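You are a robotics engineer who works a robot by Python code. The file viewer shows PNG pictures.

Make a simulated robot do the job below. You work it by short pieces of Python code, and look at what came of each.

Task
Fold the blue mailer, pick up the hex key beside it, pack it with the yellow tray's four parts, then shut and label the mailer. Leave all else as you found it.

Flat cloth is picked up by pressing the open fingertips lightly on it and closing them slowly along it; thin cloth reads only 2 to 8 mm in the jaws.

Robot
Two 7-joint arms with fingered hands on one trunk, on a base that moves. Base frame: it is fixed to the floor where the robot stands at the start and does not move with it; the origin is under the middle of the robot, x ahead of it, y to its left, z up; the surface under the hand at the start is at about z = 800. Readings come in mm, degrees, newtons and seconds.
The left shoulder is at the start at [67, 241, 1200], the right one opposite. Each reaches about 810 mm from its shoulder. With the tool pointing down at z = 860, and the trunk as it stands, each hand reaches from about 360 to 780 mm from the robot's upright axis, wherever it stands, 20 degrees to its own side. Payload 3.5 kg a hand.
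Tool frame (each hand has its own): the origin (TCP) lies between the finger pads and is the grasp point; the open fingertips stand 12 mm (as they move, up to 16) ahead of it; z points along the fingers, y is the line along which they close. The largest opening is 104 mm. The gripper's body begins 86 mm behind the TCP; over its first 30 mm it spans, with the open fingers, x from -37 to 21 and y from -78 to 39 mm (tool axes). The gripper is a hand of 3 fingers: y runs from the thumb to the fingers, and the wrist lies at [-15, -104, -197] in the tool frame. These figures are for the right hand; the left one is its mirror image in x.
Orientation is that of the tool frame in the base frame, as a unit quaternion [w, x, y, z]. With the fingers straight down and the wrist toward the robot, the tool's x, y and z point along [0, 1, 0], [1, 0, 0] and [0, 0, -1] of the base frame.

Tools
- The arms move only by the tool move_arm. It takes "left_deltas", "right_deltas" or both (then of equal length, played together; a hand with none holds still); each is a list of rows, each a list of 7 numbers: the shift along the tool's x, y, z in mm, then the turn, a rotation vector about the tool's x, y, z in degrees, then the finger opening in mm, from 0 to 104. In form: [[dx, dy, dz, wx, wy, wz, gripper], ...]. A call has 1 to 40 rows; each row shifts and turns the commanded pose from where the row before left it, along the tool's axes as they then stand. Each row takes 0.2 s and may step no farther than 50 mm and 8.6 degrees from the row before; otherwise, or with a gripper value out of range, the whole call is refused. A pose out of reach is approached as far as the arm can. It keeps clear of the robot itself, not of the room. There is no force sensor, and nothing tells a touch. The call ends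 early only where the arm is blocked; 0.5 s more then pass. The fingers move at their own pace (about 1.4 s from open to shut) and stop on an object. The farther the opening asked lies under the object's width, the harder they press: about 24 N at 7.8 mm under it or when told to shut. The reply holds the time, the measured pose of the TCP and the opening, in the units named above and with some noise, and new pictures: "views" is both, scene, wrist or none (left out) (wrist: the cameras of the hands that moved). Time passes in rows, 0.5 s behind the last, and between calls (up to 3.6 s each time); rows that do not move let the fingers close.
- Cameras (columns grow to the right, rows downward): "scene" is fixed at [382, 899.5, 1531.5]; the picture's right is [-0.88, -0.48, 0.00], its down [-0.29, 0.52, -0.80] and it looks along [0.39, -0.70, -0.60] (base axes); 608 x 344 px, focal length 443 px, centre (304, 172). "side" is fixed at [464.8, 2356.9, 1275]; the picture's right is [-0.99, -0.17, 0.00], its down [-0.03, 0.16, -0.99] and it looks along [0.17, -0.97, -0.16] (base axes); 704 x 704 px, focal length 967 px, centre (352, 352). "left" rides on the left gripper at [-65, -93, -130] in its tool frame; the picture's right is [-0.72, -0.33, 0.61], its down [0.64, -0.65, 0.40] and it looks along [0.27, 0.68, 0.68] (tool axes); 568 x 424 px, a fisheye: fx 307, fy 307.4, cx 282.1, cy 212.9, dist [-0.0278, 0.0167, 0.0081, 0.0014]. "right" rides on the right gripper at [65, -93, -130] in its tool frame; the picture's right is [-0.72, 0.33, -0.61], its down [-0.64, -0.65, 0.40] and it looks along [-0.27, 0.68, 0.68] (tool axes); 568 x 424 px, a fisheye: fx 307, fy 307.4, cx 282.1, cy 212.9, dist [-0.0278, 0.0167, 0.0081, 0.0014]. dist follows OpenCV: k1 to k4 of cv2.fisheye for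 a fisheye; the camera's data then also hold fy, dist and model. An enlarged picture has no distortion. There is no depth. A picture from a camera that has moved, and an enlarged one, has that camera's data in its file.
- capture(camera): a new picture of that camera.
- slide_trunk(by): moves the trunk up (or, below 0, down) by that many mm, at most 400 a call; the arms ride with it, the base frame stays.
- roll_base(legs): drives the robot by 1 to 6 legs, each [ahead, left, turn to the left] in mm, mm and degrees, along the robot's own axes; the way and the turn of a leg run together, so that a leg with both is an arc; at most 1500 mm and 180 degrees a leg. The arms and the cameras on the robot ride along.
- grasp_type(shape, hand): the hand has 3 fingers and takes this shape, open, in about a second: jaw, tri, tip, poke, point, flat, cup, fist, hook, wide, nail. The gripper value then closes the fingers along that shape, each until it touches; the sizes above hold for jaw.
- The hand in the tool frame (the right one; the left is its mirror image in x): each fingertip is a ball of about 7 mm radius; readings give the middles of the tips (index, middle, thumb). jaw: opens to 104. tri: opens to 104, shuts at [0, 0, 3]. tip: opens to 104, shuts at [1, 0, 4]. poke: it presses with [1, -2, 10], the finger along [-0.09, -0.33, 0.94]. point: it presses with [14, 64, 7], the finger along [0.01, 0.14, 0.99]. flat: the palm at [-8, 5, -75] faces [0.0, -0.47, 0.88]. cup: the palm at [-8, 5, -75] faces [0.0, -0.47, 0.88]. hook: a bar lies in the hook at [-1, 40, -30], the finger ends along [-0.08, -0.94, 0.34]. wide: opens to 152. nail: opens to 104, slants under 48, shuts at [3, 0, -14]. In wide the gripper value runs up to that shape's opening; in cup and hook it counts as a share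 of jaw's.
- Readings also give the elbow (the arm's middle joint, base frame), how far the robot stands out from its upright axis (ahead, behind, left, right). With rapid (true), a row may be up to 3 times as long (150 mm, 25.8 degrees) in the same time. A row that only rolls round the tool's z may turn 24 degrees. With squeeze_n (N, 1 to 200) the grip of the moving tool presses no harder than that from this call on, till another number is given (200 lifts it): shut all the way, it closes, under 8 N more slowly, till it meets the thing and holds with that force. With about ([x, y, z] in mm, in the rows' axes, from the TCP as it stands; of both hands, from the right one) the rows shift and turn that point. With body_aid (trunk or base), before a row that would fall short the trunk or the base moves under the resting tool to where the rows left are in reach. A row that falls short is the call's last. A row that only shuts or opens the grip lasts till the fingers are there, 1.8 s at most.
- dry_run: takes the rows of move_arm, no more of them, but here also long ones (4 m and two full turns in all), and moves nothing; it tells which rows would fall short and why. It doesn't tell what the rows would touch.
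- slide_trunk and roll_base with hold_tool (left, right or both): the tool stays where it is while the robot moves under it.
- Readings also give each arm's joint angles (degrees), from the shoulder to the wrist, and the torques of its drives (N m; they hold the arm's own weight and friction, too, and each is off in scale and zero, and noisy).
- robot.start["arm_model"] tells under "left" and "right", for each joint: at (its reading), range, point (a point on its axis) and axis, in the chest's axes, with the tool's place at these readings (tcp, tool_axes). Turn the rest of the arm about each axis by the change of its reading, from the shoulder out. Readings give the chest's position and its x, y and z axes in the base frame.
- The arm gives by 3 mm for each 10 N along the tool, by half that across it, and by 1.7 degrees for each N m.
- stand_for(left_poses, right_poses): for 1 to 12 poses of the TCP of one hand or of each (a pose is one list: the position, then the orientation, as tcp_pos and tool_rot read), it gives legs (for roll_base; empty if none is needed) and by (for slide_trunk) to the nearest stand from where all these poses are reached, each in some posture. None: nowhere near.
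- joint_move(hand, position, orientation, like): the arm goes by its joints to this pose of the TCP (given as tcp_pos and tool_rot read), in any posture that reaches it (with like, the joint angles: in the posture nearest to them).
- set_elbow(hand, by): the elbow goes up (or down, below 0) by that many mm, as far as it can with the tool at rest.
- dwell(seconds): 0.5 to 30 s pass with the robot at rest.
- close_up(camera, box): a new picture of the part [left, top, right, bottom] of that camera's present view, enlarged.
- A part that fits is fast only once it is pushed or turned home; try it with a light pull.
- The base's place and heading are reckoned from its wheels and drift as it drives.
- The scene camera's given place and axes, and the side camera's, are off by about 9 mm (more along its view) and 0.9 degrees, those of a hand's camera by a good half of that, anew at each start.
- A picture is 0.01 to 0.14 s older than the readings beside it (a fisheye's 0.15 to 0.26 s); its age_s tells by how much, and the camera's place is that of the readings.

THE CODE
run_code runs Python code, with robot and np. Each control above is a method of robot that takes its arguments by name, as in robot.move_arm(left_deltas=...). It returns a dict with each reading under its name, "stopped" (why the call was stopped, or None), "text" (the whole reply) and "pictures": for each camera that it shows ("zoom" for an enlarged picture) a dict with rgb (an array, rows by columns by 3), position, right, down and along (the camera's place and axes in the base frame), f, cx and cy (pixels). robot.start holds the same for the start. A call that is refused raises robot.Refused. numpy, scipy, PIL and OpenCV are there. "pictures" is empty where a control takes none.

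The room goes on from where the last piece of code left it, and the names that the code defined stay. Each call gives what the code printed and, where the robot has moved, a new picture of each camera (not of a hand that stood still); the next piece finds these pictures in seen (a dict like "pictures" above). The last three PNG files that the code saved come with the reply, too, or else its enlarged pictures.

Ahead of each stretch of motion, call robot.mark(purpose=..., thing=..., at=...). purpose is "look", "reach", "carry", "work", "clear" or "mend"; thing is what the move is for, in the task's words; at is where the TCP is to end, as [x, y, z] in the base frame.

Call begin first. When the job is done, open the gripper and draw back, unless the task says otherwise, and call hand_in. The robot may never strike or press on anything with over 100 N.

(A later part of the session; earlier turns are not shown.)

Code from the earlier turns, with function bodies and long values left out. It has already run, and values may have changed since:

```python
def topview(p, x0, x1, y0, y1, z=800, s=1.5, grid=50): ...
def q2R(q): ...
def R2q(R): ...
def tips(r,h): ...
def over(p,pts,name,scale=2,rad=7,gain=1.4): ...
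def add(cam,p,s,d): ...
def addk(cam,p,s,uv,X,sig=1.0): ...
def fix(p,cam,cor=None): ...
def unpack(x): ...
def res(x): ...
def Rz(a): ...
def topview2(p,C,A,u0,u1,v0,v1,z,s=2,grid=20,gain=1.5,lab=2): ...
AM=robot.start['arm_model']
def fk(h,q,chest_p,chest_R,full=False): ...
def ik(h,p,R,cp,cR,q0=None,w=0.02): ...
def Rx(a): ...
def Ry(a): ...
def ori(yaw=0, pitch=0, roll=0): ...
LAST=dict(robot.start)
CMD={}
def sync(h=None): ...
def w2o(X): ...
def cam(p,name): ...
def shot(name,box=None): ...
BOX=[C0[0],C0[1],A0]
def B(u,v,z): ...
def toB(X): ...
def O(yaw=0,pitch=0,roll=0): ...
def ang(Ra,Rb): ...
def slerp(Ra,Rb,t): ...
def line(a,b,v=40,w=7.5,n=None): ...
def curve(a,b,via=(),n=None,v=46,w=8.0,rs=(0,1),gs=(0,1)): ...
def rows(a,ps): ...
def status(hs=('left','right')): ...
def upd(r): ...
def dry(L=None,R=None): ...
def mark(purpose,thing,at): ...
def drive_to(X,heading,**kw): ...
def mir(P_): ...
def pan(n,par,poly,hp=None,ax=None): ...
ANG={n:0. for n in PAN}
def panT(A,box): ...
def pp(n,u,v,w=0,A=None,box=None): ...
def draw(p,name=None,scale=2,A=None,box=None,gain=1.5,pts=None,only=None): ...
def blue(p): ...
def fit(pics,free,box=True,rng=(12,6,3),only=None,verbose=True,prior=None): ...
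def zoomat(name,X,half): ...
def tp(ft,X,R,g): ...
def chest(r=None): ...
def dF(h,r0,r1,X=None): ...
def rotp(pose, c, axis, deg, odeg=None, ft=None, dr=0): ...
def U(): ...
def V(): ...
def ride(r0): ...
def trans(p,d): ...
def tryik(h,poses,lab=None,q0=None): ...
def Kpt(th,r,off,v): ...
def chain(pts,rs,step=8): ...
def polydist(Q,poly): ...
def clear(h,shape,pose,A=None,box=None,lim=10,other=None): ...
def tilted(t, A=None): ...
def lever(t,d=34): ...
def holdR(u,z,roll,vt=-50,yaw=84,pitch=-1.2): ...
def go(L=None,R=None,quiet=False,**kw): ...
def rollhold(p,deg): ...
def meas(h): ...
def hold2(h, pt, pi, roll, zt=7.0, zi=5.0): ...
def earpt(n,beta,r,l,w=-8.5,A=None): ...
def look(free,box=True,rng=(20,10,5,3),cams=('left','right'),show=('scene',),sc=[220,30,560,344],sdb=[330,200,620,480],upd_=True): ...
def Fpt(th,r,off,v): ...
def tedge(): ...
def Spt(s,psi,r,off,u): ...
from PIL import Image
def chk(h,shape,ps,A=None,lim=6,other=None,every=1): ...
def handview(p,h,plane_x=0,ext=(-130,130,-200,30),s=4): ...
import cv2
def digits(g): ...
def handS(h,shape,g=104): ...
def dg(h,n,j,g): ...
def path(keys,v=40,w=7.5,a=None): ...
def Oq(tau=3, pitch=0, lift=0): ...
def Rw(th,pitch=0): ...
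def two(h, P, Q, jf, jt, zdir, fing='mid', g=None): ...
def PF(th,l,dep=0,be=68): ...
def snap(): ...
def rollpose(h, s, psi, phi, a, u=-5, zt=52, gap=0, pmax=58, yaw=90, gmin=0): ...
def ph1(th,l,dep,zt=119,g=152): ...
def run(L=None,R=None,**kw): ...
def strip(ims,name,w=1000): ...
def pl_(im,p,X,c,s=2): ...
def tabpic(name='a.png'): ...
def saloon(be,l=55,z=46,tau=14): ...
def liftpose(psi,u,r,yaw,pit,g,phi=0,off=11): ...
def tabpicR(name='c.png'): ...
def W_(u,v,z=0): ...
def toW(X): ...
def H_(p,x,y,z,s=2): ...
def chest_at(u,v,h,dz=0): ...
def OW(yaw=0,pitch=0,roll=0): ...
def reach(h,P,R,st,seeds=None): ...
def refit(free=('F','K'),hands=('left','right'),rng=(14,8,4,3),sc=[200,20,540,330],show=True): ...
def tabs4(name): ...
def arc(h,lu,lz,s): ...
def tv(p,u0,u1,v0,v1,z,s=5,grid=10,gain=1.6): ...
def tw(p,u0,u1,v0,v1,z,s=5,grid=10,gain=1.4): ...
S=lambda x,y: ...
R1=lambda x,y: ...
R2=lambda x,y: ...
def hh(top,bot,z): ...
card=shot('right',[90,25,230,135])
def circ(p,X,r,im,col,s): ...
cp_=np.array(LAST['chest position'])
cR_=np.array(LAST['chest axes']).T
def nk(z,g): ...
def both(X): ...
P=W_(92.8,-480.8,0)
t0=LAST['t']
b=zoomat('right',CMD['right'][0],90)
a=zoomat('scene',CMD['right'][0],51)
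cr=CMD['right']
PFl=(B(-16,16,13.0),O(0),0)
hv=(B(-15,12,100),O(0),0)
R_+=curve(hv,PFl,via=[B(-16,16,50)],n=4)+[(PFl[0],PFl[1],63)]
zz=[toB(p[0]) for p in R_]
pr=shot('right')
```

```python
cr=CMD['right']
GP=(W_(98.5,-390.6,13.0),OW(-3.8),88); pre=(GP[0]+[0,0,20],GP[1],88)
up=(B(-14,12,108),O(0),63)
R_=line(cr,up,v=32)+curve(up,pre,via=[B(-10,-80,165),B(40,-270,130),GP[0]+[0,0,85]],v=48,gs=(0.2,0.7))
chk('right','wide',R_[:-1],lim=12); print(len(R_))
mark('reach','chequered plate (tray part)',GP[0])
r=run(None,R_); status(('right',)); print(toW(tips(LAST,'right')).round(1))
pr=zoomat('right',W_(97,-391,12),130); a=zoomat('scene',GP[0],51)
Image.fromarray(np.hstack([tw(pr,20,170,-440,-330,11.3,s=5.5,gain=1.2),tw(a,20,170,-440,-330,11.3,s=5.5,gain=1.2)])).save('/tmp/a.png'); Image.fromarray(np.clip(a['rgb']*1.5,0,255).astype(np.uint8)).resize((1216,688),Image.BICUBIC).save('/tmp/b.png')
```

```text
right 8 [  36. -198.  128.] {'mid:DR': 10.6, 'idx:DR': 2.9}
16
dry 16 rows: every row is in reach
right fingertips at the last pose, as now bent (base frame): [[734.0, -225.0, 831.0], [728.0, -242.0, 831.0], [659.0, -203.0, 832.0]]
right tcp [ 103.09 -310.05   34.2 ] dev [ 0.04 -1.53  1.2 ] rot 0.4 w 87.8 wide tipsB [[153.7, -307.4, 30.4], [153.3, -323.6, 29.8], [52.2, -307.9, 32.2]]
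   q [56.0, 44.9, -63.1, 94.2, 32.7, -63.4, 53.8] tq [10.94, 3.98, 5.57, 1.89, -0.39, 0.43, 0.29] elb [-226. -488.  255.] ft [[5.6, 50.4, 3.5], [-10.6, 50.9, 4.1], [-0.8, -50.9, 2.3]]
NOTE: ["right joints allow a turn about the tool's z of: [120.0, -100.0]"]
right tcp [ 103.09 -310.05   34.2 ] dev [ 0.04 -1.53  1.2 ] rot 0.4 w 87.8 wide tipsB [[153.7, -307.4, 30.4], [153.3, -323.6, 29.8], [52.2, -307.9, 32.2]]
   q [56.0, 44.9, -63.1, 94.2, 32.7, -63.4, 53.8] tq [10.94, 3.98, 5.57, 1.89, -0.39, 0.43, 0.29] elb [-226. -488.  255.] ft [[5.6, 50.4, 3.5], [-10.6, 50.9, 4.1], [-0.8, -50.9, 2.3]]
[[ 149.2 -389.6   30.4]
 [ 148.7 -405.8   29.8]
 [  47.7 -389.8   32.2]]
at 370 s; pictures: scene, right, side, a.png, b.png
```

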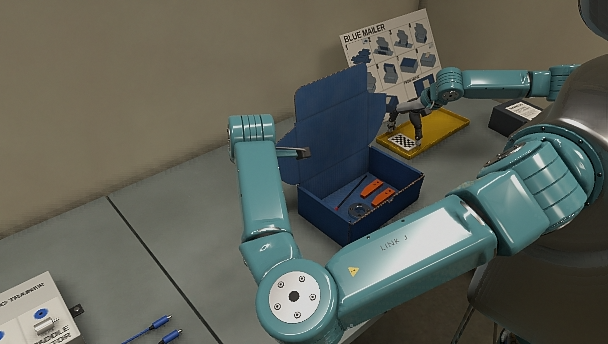

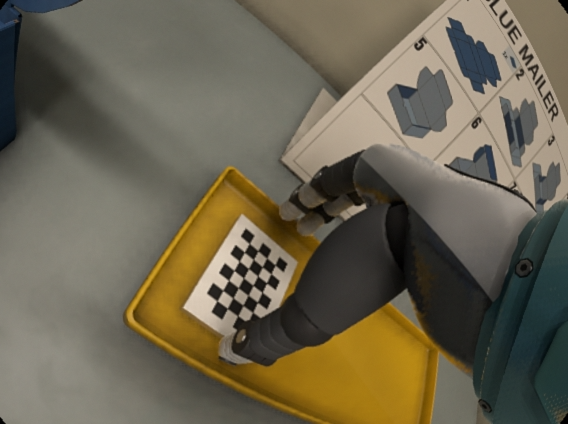

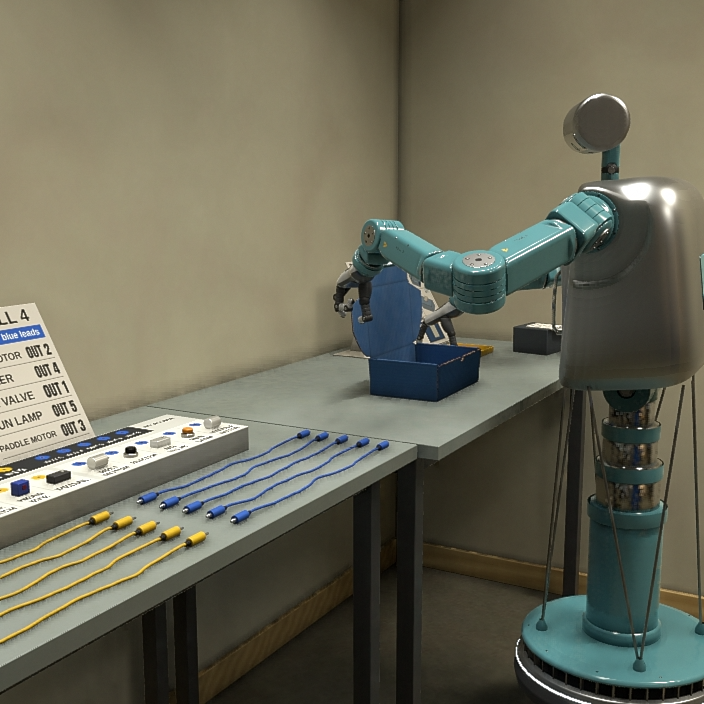

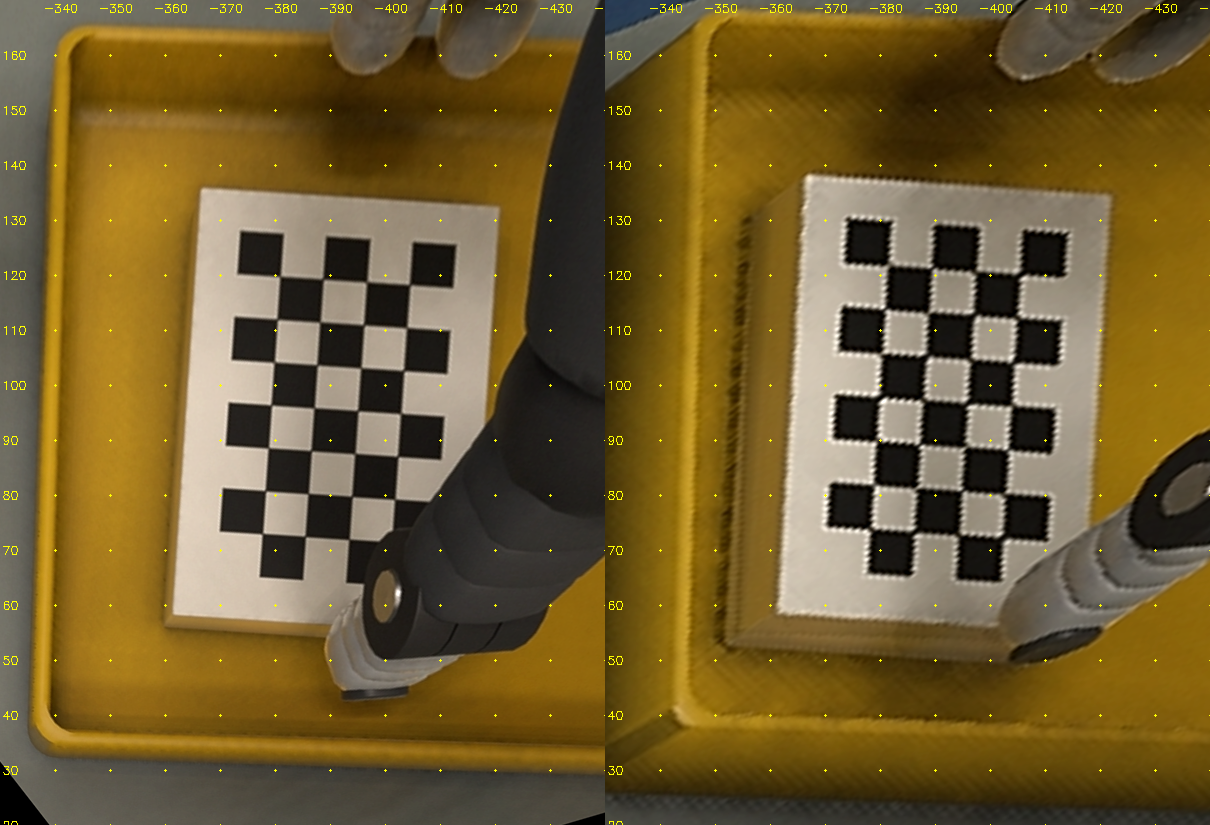

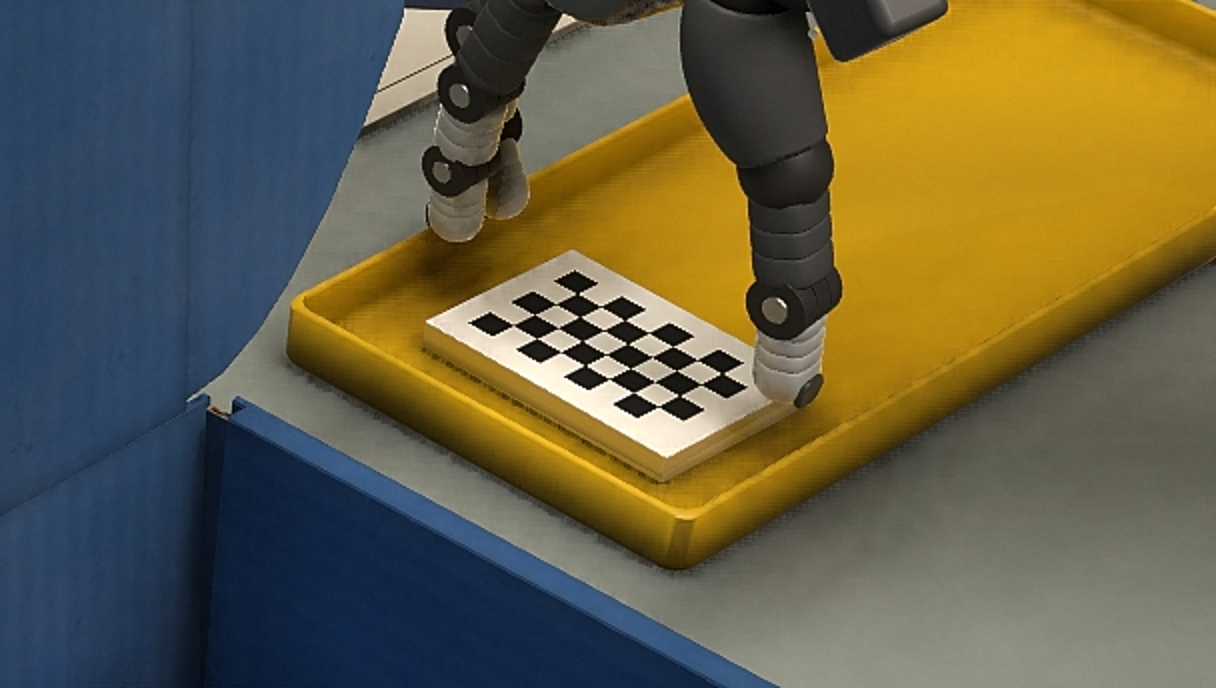

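```python
cr=CMD['right']; P=GP[0]-3.0*U()+1.0*V()
mark('reach','chequered plate (tray part)',P)
R_=[(P+[0,0,11],cr[1],88),(P+[0,0,3],cr[1],88),(P+[0,0,-1.5],cr[1],88)]
t0=LAST['t']; r=go(None,R_,quiet=True); print(t0,LAST['t'],LAST['right_width'],toW(LAST['right_tcp_pos']),toW(tips(LAST,'right')).round(1).tolist())
assert toW(LAST['right_tcp_pos'])[2]<17.5
t0=LAST['t']; r=go(None,[(R_[-1][0],cr[1],0)]*3,squeeze_n=13,quiet=True); print(t0,LAST['t']); status(('right',)); print(toW(tips(LAST,'right')).round(1))
b=zoomat('right',CMD['right'][0],110); a=zoomat('scene',CMD['right'][0],51)
Image.fromarray(b['rgb']).save('/tmp/a.png'); Image.fromarray(np.clip(a['rgb']*1.5,0,255).astype(np.uint8)).resize((1216,688),Image.BICUBIC).save('/tmp/b.png')
```

```text
NOTE: ["right joints allow a turn about the tool's z of: [110.0, -100.0]"]
369.5 370.5 87.2 [  94.44 -391.12   15.9 ] [[145.1, -388.7, 12.6], [143.9, -404.2, 12.5], [43.6, -388.7, 13.4]]
NOTE: ["right joints allow a turn about the tool's z of: [110.0, -100.0]"]
370.5 371.6
right tcp [  99.15 -309.21   15.8 ] dev [-0.9  -1.69  4.3 ] rot 0.5 w 77.4 wide tipsB [[145.2, -305.6, 11.8], [145.5, -322.9, 12.6], [54.5, -306.6, 12.9]]
   q [53.8, 44.3, -63.4, 93.0, 30.1, -61.0, 54.8] tq [8.48, 4.66, 3.54, 0.71, 0.24, -0.14, 0.12] elb [-225. -484.  251.] ft [[6.2, 45.8, 4.2], [-11.1, 47.0, 3.5], [0.1, -44.7, 2.7]]
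[[ 140.7 -387.8   11.8]
 [ 140.9 -405.2   12.6]
 [  50.  -388.5   12.9]]
at 372 s; pictures: scene, right, side, a.png, b.png
```

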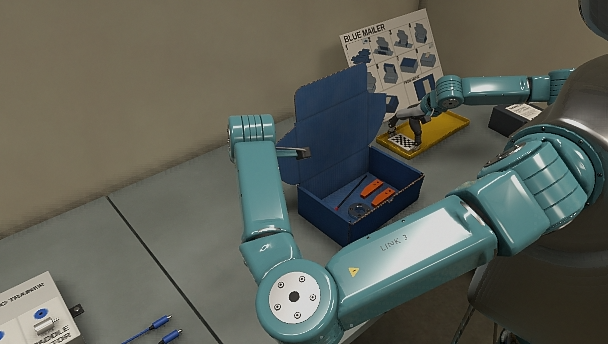

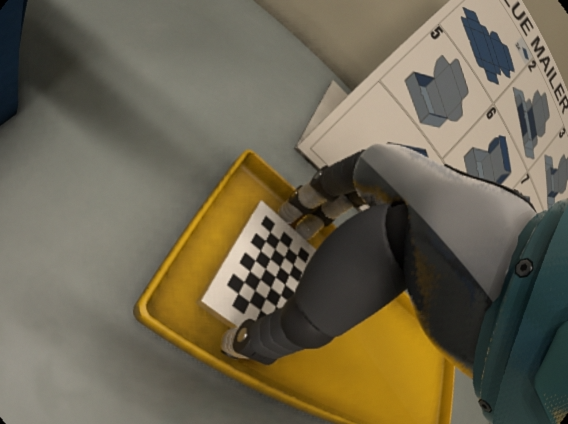

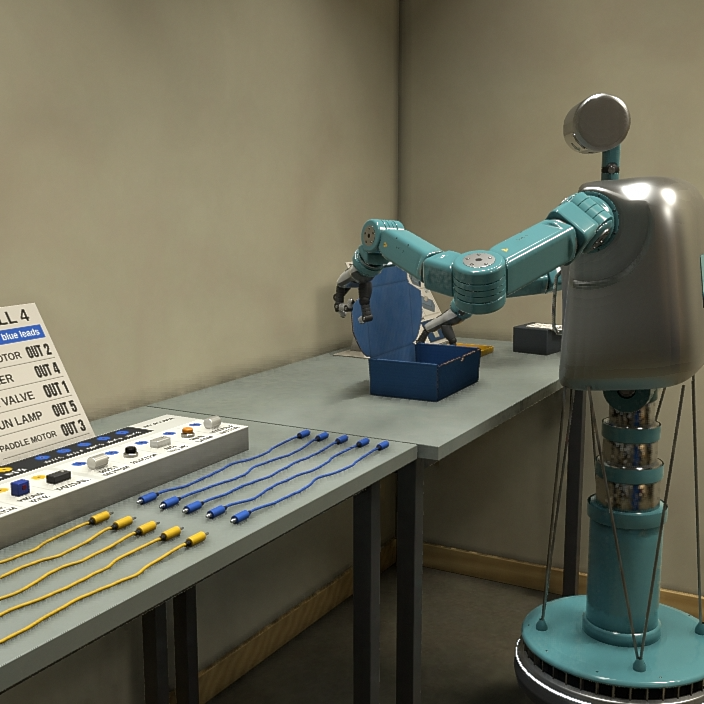

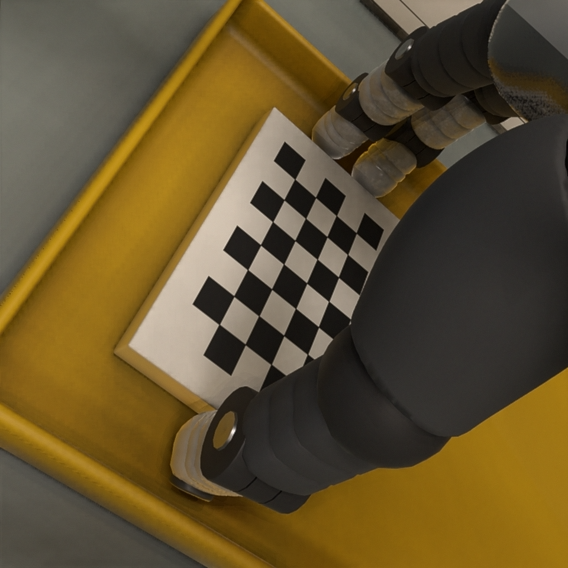

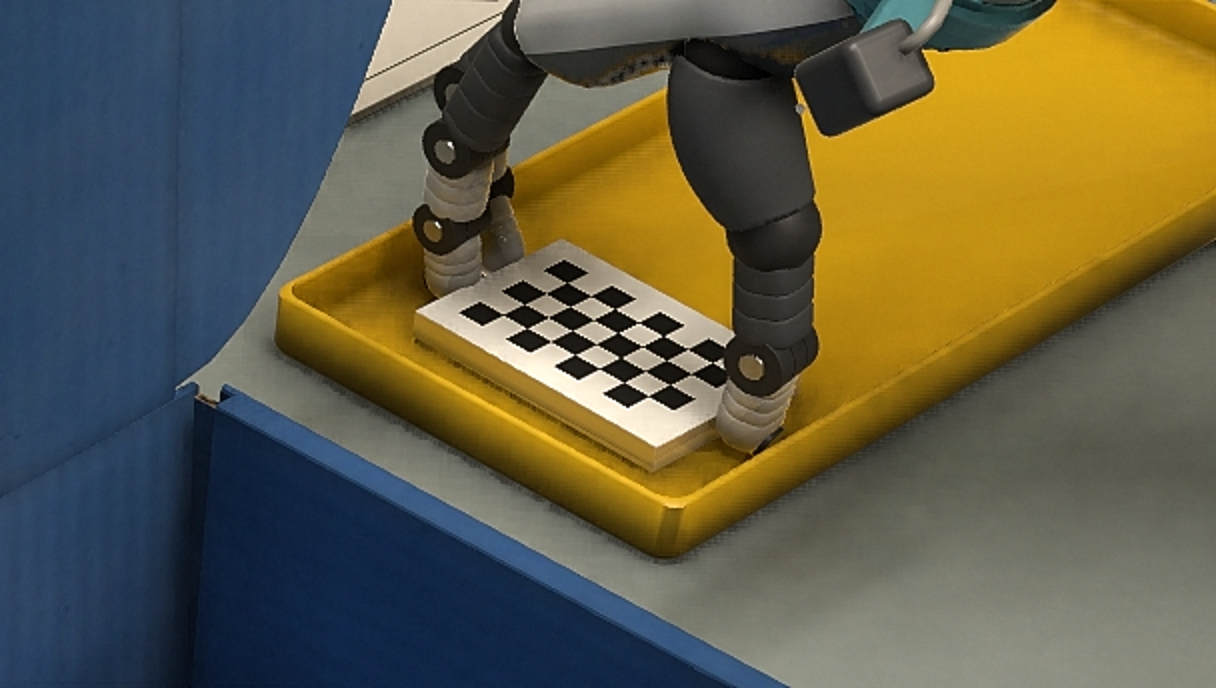

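```python
cr=CMD['right']; PPl=(B(0,-66,23),O(0),0)
mark('carry','chequered plate (tray part)',PPl[0])
t0=LAST['t']; r=go(None,[(cr[0]+[0,0,z],cr[1],0) for z in (2,5,9,16,26)],quiet=True); print(t0,LAST['t'],LAST['right_width'],LAST['right_fingertips'])
b=zoomat('right',CMD['right'][0],110); a=zoomat('scene',CMD['right'][0],51)
Image.fromarray(b['rgb']).save('/tmp/a.png'); Image.fromarray(np.clip(a['rgb']*1.5,0,255).astype(np.uint8)).resize((1216,688),Image.BICUBIC).save('/tmp/b.png')
```

```text
NOTE: ["right joints allow a turn about the tool's z of: [120.0, -100.0]"]
371.6 373.0 77.5 [[5.9, 45.9, 5.6], [-11.3, 46.0, 4.3], [0.0, -44.4, 2.2]]
at 373 s; pictures: scene, right, side, a.png, b.png
```

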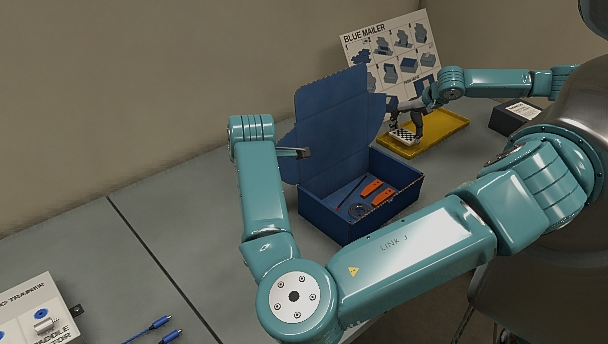

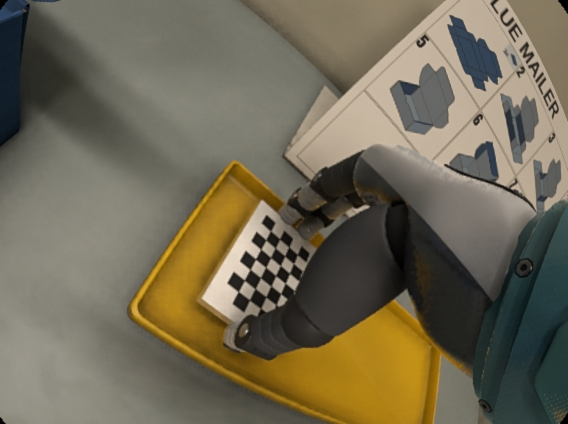

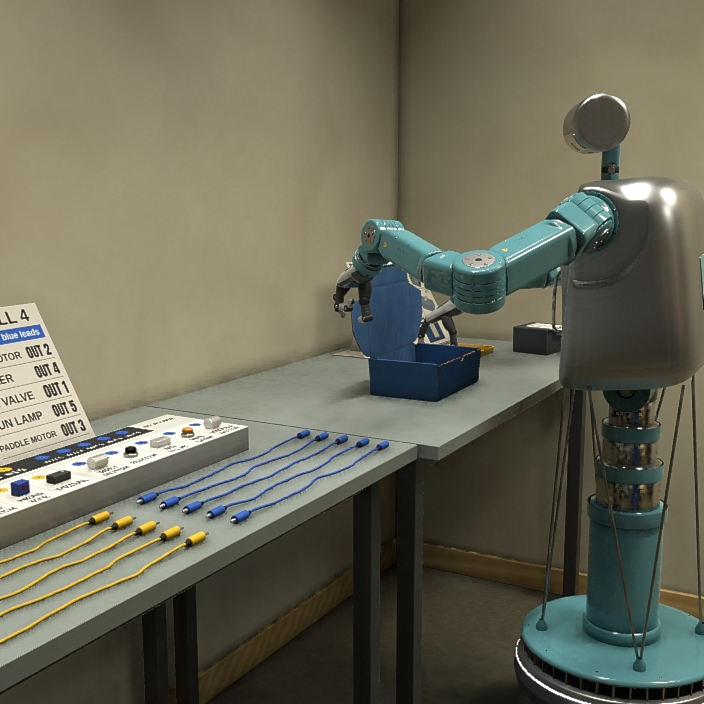

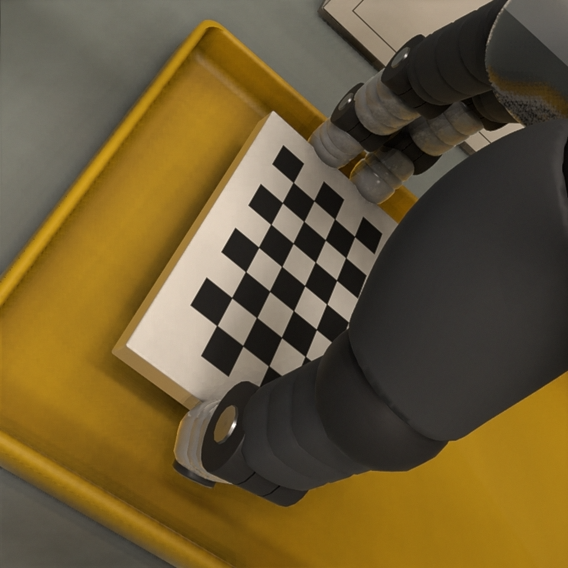

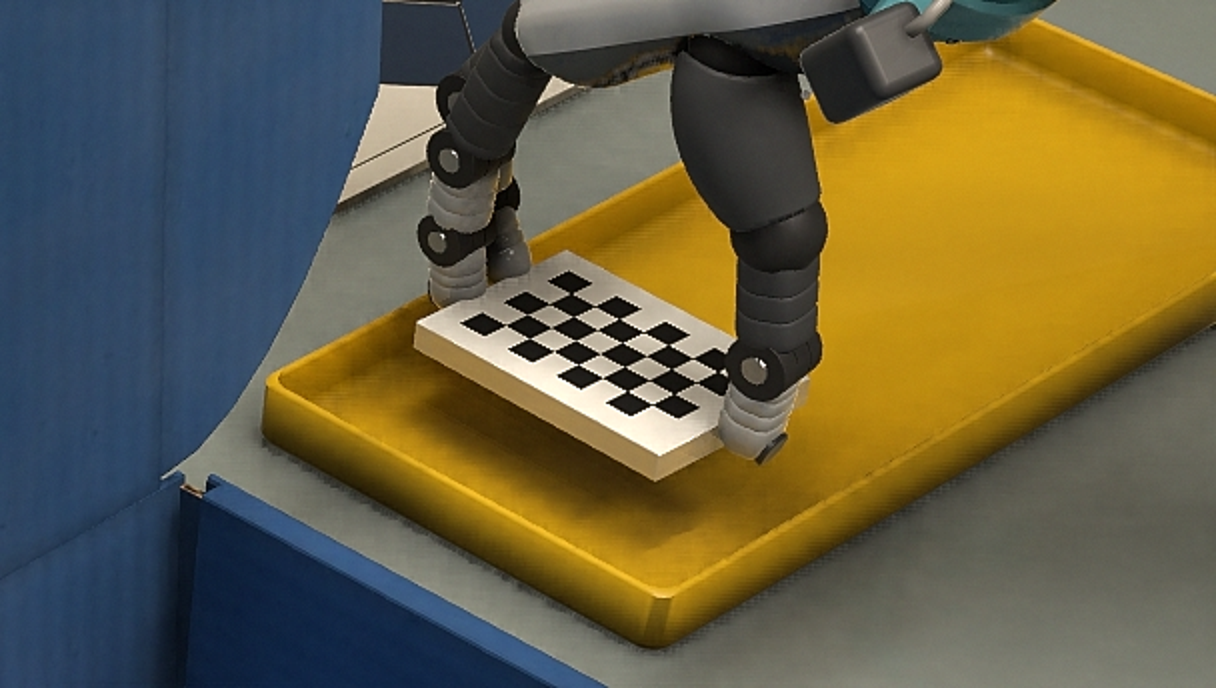

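```python
cr=CMD['right']; PPl=(B(1,-66,21.0),O(0),0); hv=(B(-3,-68,102),O(0),0)
R_=curve(cr,hv,via=[cr[0]+[0,0,60]-25*U(),B(-30,-290,135),B(-15,-100,165)],v=46); R_+=curve(hv,PPl,via=[B(1,-66,55)],n=4)+[(PPl[0],PPl[1],89)]
bad=[(i,c) for i,p in enumerate(R_[:-2]) for c in [clear('right','wide',(p[0],p[1],78),lim=10)] if c]; print(bad)
zz=[toB(p[0]) for p in R_]; print([z.round().tolist() for z in zz])
assert not bad and all(z[2]>112 for z in zz if -165<z[1]<-88)
r=run(None,R_); status(('right',))
pr=shot('right'); Image.fromarray(tv(pr,-90,90,-130,130,14,s=4.4,grid=20,gain=2.0)).save('/tmp/b.png')
```

```text
[]
[[92.0, -307.0, 52.0], [79.0, -304.0, 68.0], [60.0, -296.0, 86.0], [39.0, -278.0, 104.0], [18.0, -251.0, 119.0], [3.0, -215.0, 130.0], [-7.0, -174.0, 135.0], [-10.0, -134.0, 134.0], [-9.0, -101.0, 127.0], [-6.0, -79.0, 115.0], [-3.0, -68.0, 102.0], [-2.0, -67.0, 83.0], [-0.0, -67.0, 58.0], [1.0, -66.0, 36.0], [1.0, -66.0, 21.0], [1.0, -66.0, 21.0]]
dry 16 rows: every row is in reach
right fingertips at the last pose, as now bent (base frame): [[718.0, 36.0, 818.0], [713.0, 20.0, 819.0], [631.0, 58.0, 820.0]]
right tcp [  0.02 -67.63  23.9 ] dev [-0.98 -1.63  2.9 ] rot 0.3 w 87.9 wide tipsB [[51.4, -62.0, 19.4], [52.2, -79.9, 19.6], [-53.1, -68.0, 21.0]]
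   q [56.3, 16.6, -78.5, 102.5, 15.2, -88.5, 77.9] tq [11.09, -0.31, 4.87, 2.34, -0.48, 0.16, 0.23] elb [-175. -351.  210.] ft [[5.6, 51.4, 4.3], [-12.3, 52.2, 4.1], [-0.3, -53.1, 3.1]]
NOTE: ["right joints allow a turn about the tool's z of: [120.0, -160.0]"]
right tcp [  0.02 -67.63  23.9 ] dev [-0.98 -1.63  2.9 ] rot 0.3 w 87.9 wide tipsB [[51.4, -62.0, 19.4], [52.2, -79.9, 19.6], [-53.1, -68.0, 21.0]]
   q [56.3, 16.6, -78.5, 102.5, 15.2, -88.5, 77.9] tq [11.09, -0.31, 4.87, 2.34, -0.48, 0.16, 0.23] elb [-175. -351.  210.] ft [[5.6, 51.4, 4.3], [-12.3, 52.2, 4.1], [-0.3, -53.1, 3.1]]
at 377 s; pictures: scene, right, side, b.png
```

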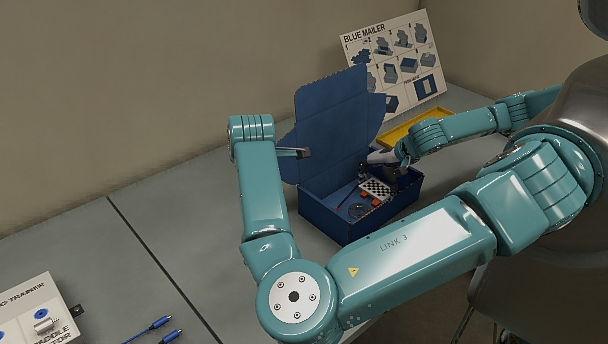

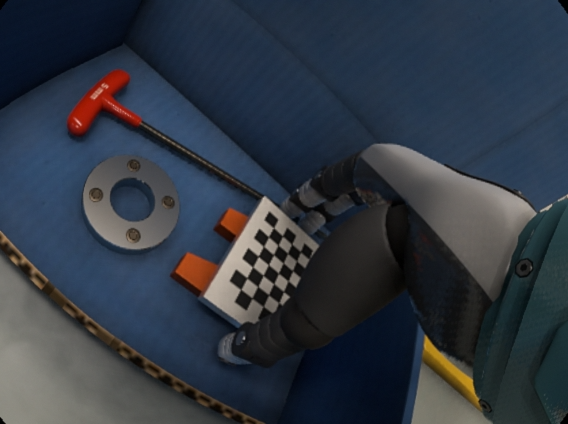

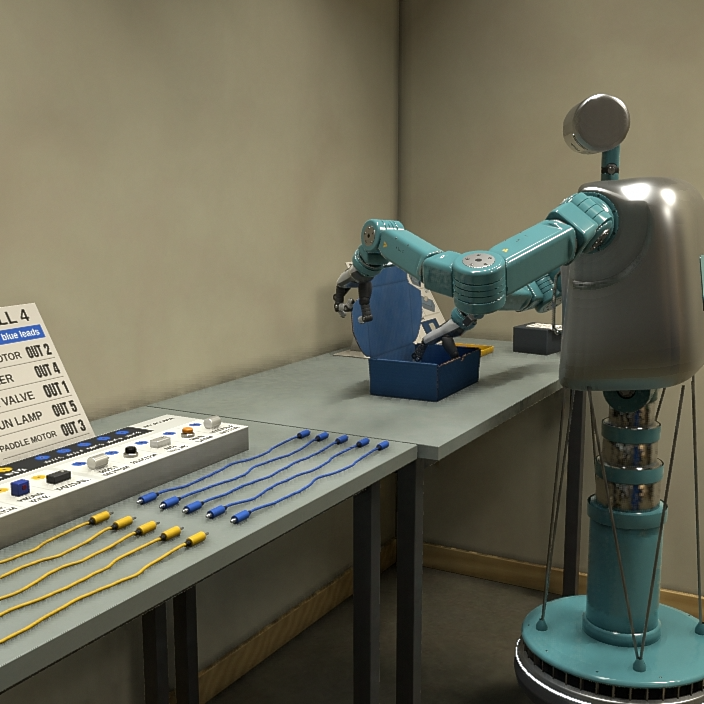

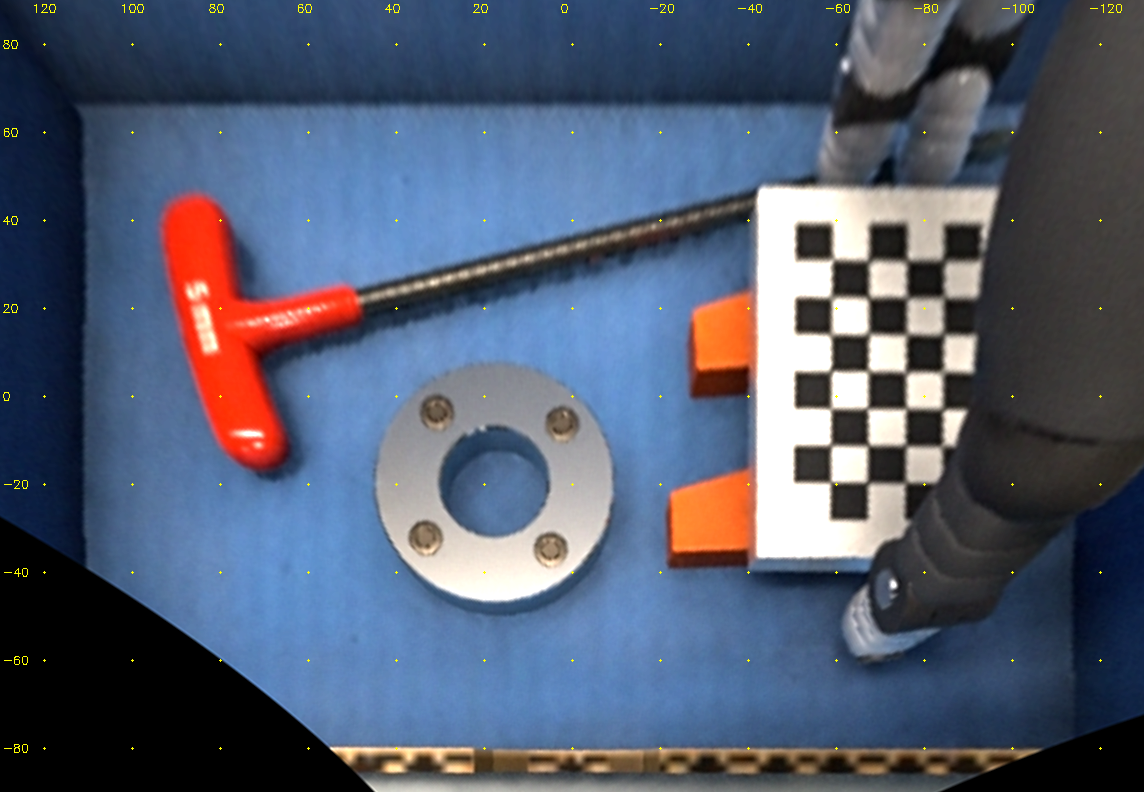

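```python
for g in (0,30,56,80): print(g,{k:np.round(v).tolist() for k,v in digits(g).items()})
Hc=cv2.getPerspectiveTransform(np.float32([(269,262),(480,199),(484,378),(310,478)]),np.float32([(0,0),(1064,0),(1064,680),(0,680)])+np.float32([60,60]))
im=cv2.warpPerspective(card['rgb'],Hc,(1184,800),flags=cv2.INTER_CUBIC); Image.fromarray(np.clip(im*1.5,0,255).astype(np.uint8)).save('/tmp/a.png')
lab=cv2.perspectiveTransform(np.float32([[(379,265),(434,247),(442,376),(394,402)]]),Hc)[0]-60; print(lab/4, lab.mean(0)/4)
```

```text
0 {'mid': [[11.0, 31.0, -77.0], [11.0, 33.0, -30.0], [11.0, 19.0, -6.0], [11.0, 7.0, 4.0]], 'idx': [[-10.0, 27.0, -77.0], [-7.0, 25.0, -32.0], [-6.0, 15.0, -10.0], [-6.0, 7.0, 4.0]], 'thb': [[0.0, -31.0, -90.0], [0.0, -25.0, -47.0], [0.0, -15.0, -15.0], [0.0, -8.0, 3.0]]}
30 {'mid': [[11.0, 31.0, -77.0], [11.0, 41.0, -33.0], [11.0, 32.0, -9.0], [11.0, 22.0, 4.0]], 'idx': [[-10.0, 27.0, -77.0], [-7.0, 33.0, -35.0], [-6.0, 28.0, -12.0], [-6.0, 22.0, 4.0]], 'thb': [[0.0, -31.0, -90.0], [0.0, -30.0, -48.0], [0.0, -26.0, -16.0], [0.0, -23.0, 3.0]]}
56 {'mid': [[11.0, 31.0, -77.0], [11.0, 48.0, -36.0], [11.0, 43.0, -11.0], [11.0, 35.0, 4.0]], 'idx': [[-10.0, 27.0, -77.0], [-7.0, 40.0, -37.0], [-6.0, 39.0, -14.0], [-6.0, 34.0, 3.0]], 'thb': [[0.0, -31.0, -90.0], [0.0, -35.0, -49.0], [0.0, -35.0, -16.0], [0.0, -35.0, 2.0]]}
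80 {'mid': [[11.0, 31.0, -77.0], [11.0, 54.0, -39.0], [11.0, 54.0, -13.0], [11.0, 47.0, 4.0]], 'idx': [[-10.0, 27.0, -77.0], [-7.0, 47.0, -40.0], [-6.0, 50.0, -15.0], [-6.0, 46.0, 3.0]], 'thb': [[0.0, -31.0, -90.0], [0.0, -39.0, -49.0], [0.0, -43.0, -17.0], [0.0, -47.0, 2.0]]}
[[115.71  25.94]
 [191.51  26.76]
 [192.13 143.92]
 [116.88 144.12]] [154.06  85.19]
at 377 s; pictures: a.png
```

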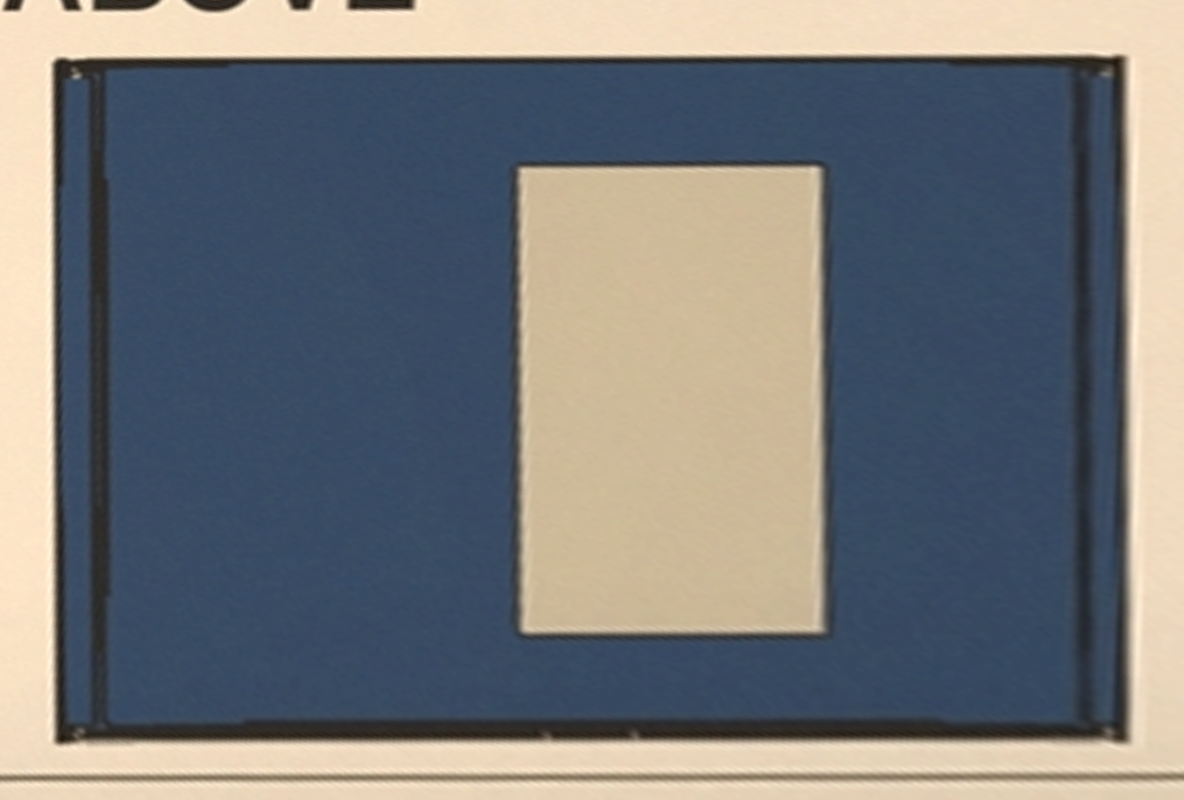

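```python
pf=[shot('scene',[250,50,450,250]),shot('side',[330,230,520,420]),shot('left')]
A2,b2=fit(pf,['lid','tuck','DL','DR'],rng=(12,6,3))
a=draw(pf[0],None,1.5,A2,b2); b=draw(pf[1],None,1,A2,b2)
Image.fromarray(a).save('/tmp/a.png'); Image.fromarray(b).save('/tmp/b.png')
print(toB(pp('tuck',402,-55,0,A2,b2)),toB(pp('tuck',402,-55,0)),toB(pp('DL',260,193,0,A2,b2)),toB(pp('DR',260,-193,0,A2,b2)))
```

```text
fit n 1022 med res 1.01 box [692.98 110.43 -18.  ] d [-0.79  1.54] -0.28 {'lid': np.float64(-0.6), 'tuck': np.float64(2.8), 'DL': np.float64(1.6), 'DR': np.float64(-1.9)}
[107.23 -53.98 320.82] [111.18 -55.   320.62] [ 96.21 194.04 179.42] [  98.77 -191.91  178.99]
at 377 s; pictures: a.png, b.png
```

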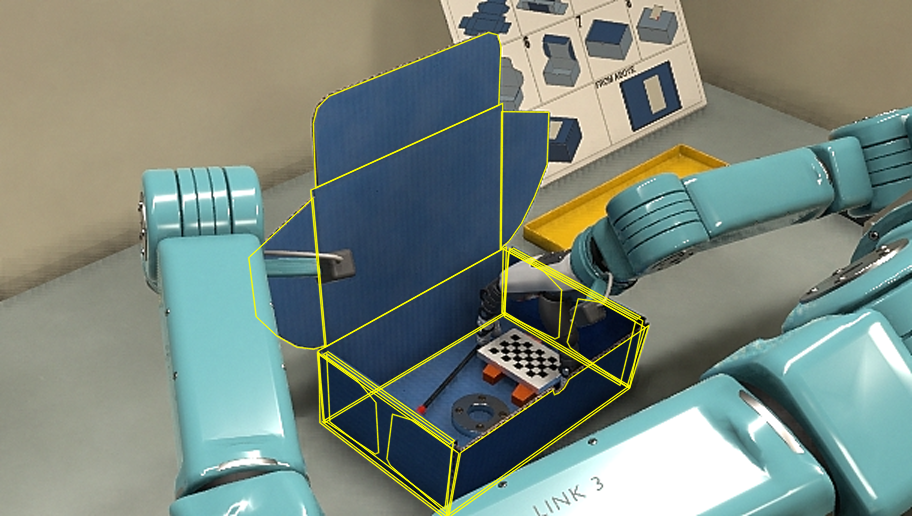

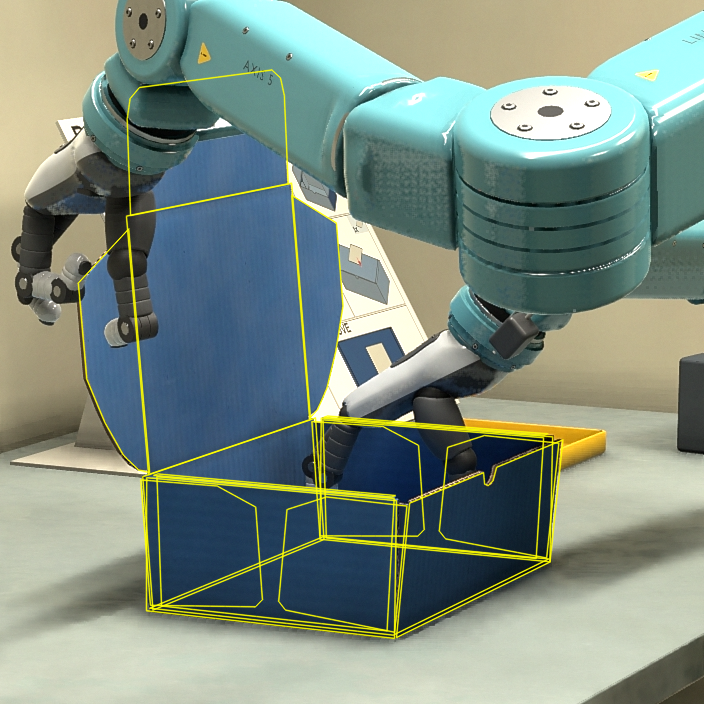

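```python
ANG.update(lid=-0.5,tuck=2.0,DL=1.0,DR=-1.0)
ftp=np.array([0,-0.5,3.5]); VT=-50
def AA(**k): return {**ANG,**k}
def tuckpose(lid,psi,pitch,g,l=62): return tp(ftp,pp('tuck',325+l,VT,0,AA(lid=lid,tuck=psi)),O(0,pitch),g)
cr=CMD['right']; G0=tuckpose(-0.5,2,7,26); pre=(G0[0]+[0,0,30]-3*U(),G0[1],30)
up=(B(-3,-64,110),O(0),70)
RA=line(cr,up,v=33)+curve(up,pre,via=[B(-5,-55,260),B(20,-50,385),B(90,-50,370)],v=48,gs=(0,0.5))+line(pre,G0,n=3)
chk('right','wide',RA,lim=8)
st=[(2,6,10),(4,14,17),(5.5,24,24),(6,36,31),(6,48,39),(6,60,47),(6,72,55),(6,83,63),(6,92,70),(6,98,75)]
RB=[tuckpose(a,b,c,0) for a,b,c in st]
print([toB(p[0]).round().tolist() for p in RB])
chk('right','wide',[(p[0],p[1],3) for p in RB],A=[AA(lid=a,tuck=b) for a,b,c in st],lim=-1.5)
r=dry(None,RA+RB)
for p in [G0,RB[4],RB[-1]]:
    q,e=ik('right',p[0],p[1],cp_,cR_,LAST['right_joint angles']); print(q.round(),round(e,1))
print(AM['right']['range'])
```

```text
[[94.0, -50.0, 310.0], [77.0, -50.0, 309.0], [61.0, -50.0, 304.0], [47.0, -50.0, 297.0], [37.0, -50.0, 288.0], [30.0, -50.0, 277.0], [24.0, -50.0, 265.0], [21.0, -50.0, 253.0], [21.0, -50.0, 243.0], [21.0, -50.0, 236.0]]
right 7 [ 21. -50. 253.] {'thb:tuck': -2.0}
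right 8 [ 21. -50. 243.] {'thb:tuck': -2.4}
right 9 [ 21. -50. 236.] {'thb:tuck': -2.7}
dry 27 rows: every row is in reach
right fingertips at the last pose, as now bent (base frame): [[715.0, 54.0, 1086.0], [710.0, 36.0, 1087.0], [687.0, 56.0, 986.0]]
[  88.    6.  -60.   89.   35. -102.   61.] 0.0
[  76.   12.  -77.  123.   -5. -109.   76.] 0.0
[  66.   14. -105.  111.  -58. -106.   92.] 0.0
[[-66.0, 170.0], [-23.0, 147.0], [-147.0, 147.0], [2.0, 144.0], [-164.0, 164.0], [-115.0, 115.0], [-172.0, 172.0]]
at 377 s; pictures: scene, side
```

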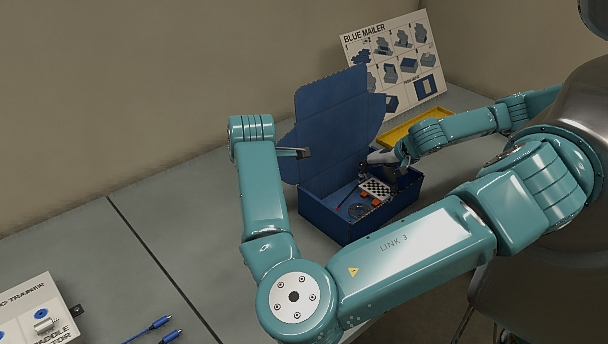

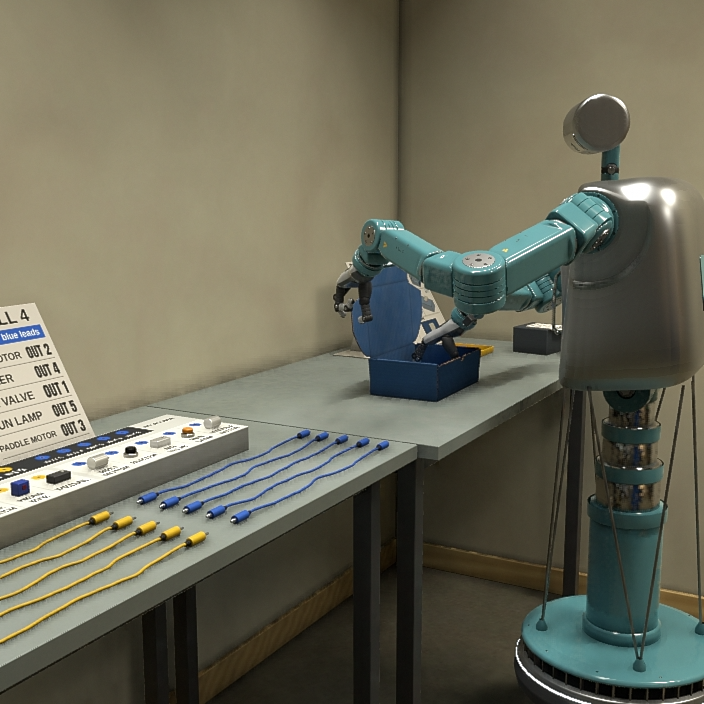

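```python
mark('reach','mailer lid tuck',G0[0])
r=run(None,RA); status(('right',))
print('tips in tuck frame',[(np.round((X-panT(ANG,BOX)['tuck'][1])@panT(ANG,BOX)['tuck'][0],1)).tolist() for X in tips(LAST,'right')])
pr=shot('right'); Image.fromarray(draw(pr,None,2,only=['tuck','lid'])).save('/tmp/a.png')
a=zoomat('scene',G0[0],51); Image.fromarray(np.clip(a['rgb']*1.5,0,255).astype(np.uint8)).resize((1216,688),Image.BICUBIC).save('/tmp/b.png')
```

```text
dry 17 rows: every row is in reach
right fingertips at the last pose, as now bent (base frame): [[830.0, 17.0, 1113.0], [826.0, 0.0, 1113.0], [730.0, 43.0, 1102.0]]
right tcp [105.72 -51.17 312.  ] dev [-2.25 -1.17  2.64] rot 0.2 w 28.1 wide tipsB [[126.2, -44.7, 310.2], [126.3, -62.0, 310.3], [85.5, -51.2, 306.9]]
   q [103.1, 11.5, -79.1, 88.7, 52.6, -90.8, 73.0] tq [13.29, 1.71, 5.71, -0.6, -0.51, 0.24, 0.3] elb [-105. -328.  435.] ft [[6.5, 20.1, 4.2], [-10.8, 20.2, 4.2], [0.0, -20.7, 2.7]]
NOTE: ["right joints allow a turn about the tool's z of: [80.0, -110.0]"]
right tcp [105.72 -51.17 312.  ] dev [-2.25 -1.17  2.64] rot 0.2 w 28.1 wide tipsB [[126.2, -44.7, 310.2], [126.3, -62.0, 310.3], [85.5, -51.2, 306.9]]
   q [103.1, 11.5, -79.1, 88.7, 52.6, -90.8, 73.0] tq [13.29, 1.71, 5.71, -0.6, -0.51, 0.24, 0.3] elb [-105. -328.  435.] ft [[6.5, 20.1, 4.2], [-10.8, 20.2, 4.2], [0.0, -20.7, 2.7]]
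tips in tuck frame [[392.5, -44.7, -18.0], [392.5, -62.0, -18.1], [386.7, -51.2, 22.4]]
at 381 s; pictures: scene, right, side, a.png, b.png
```

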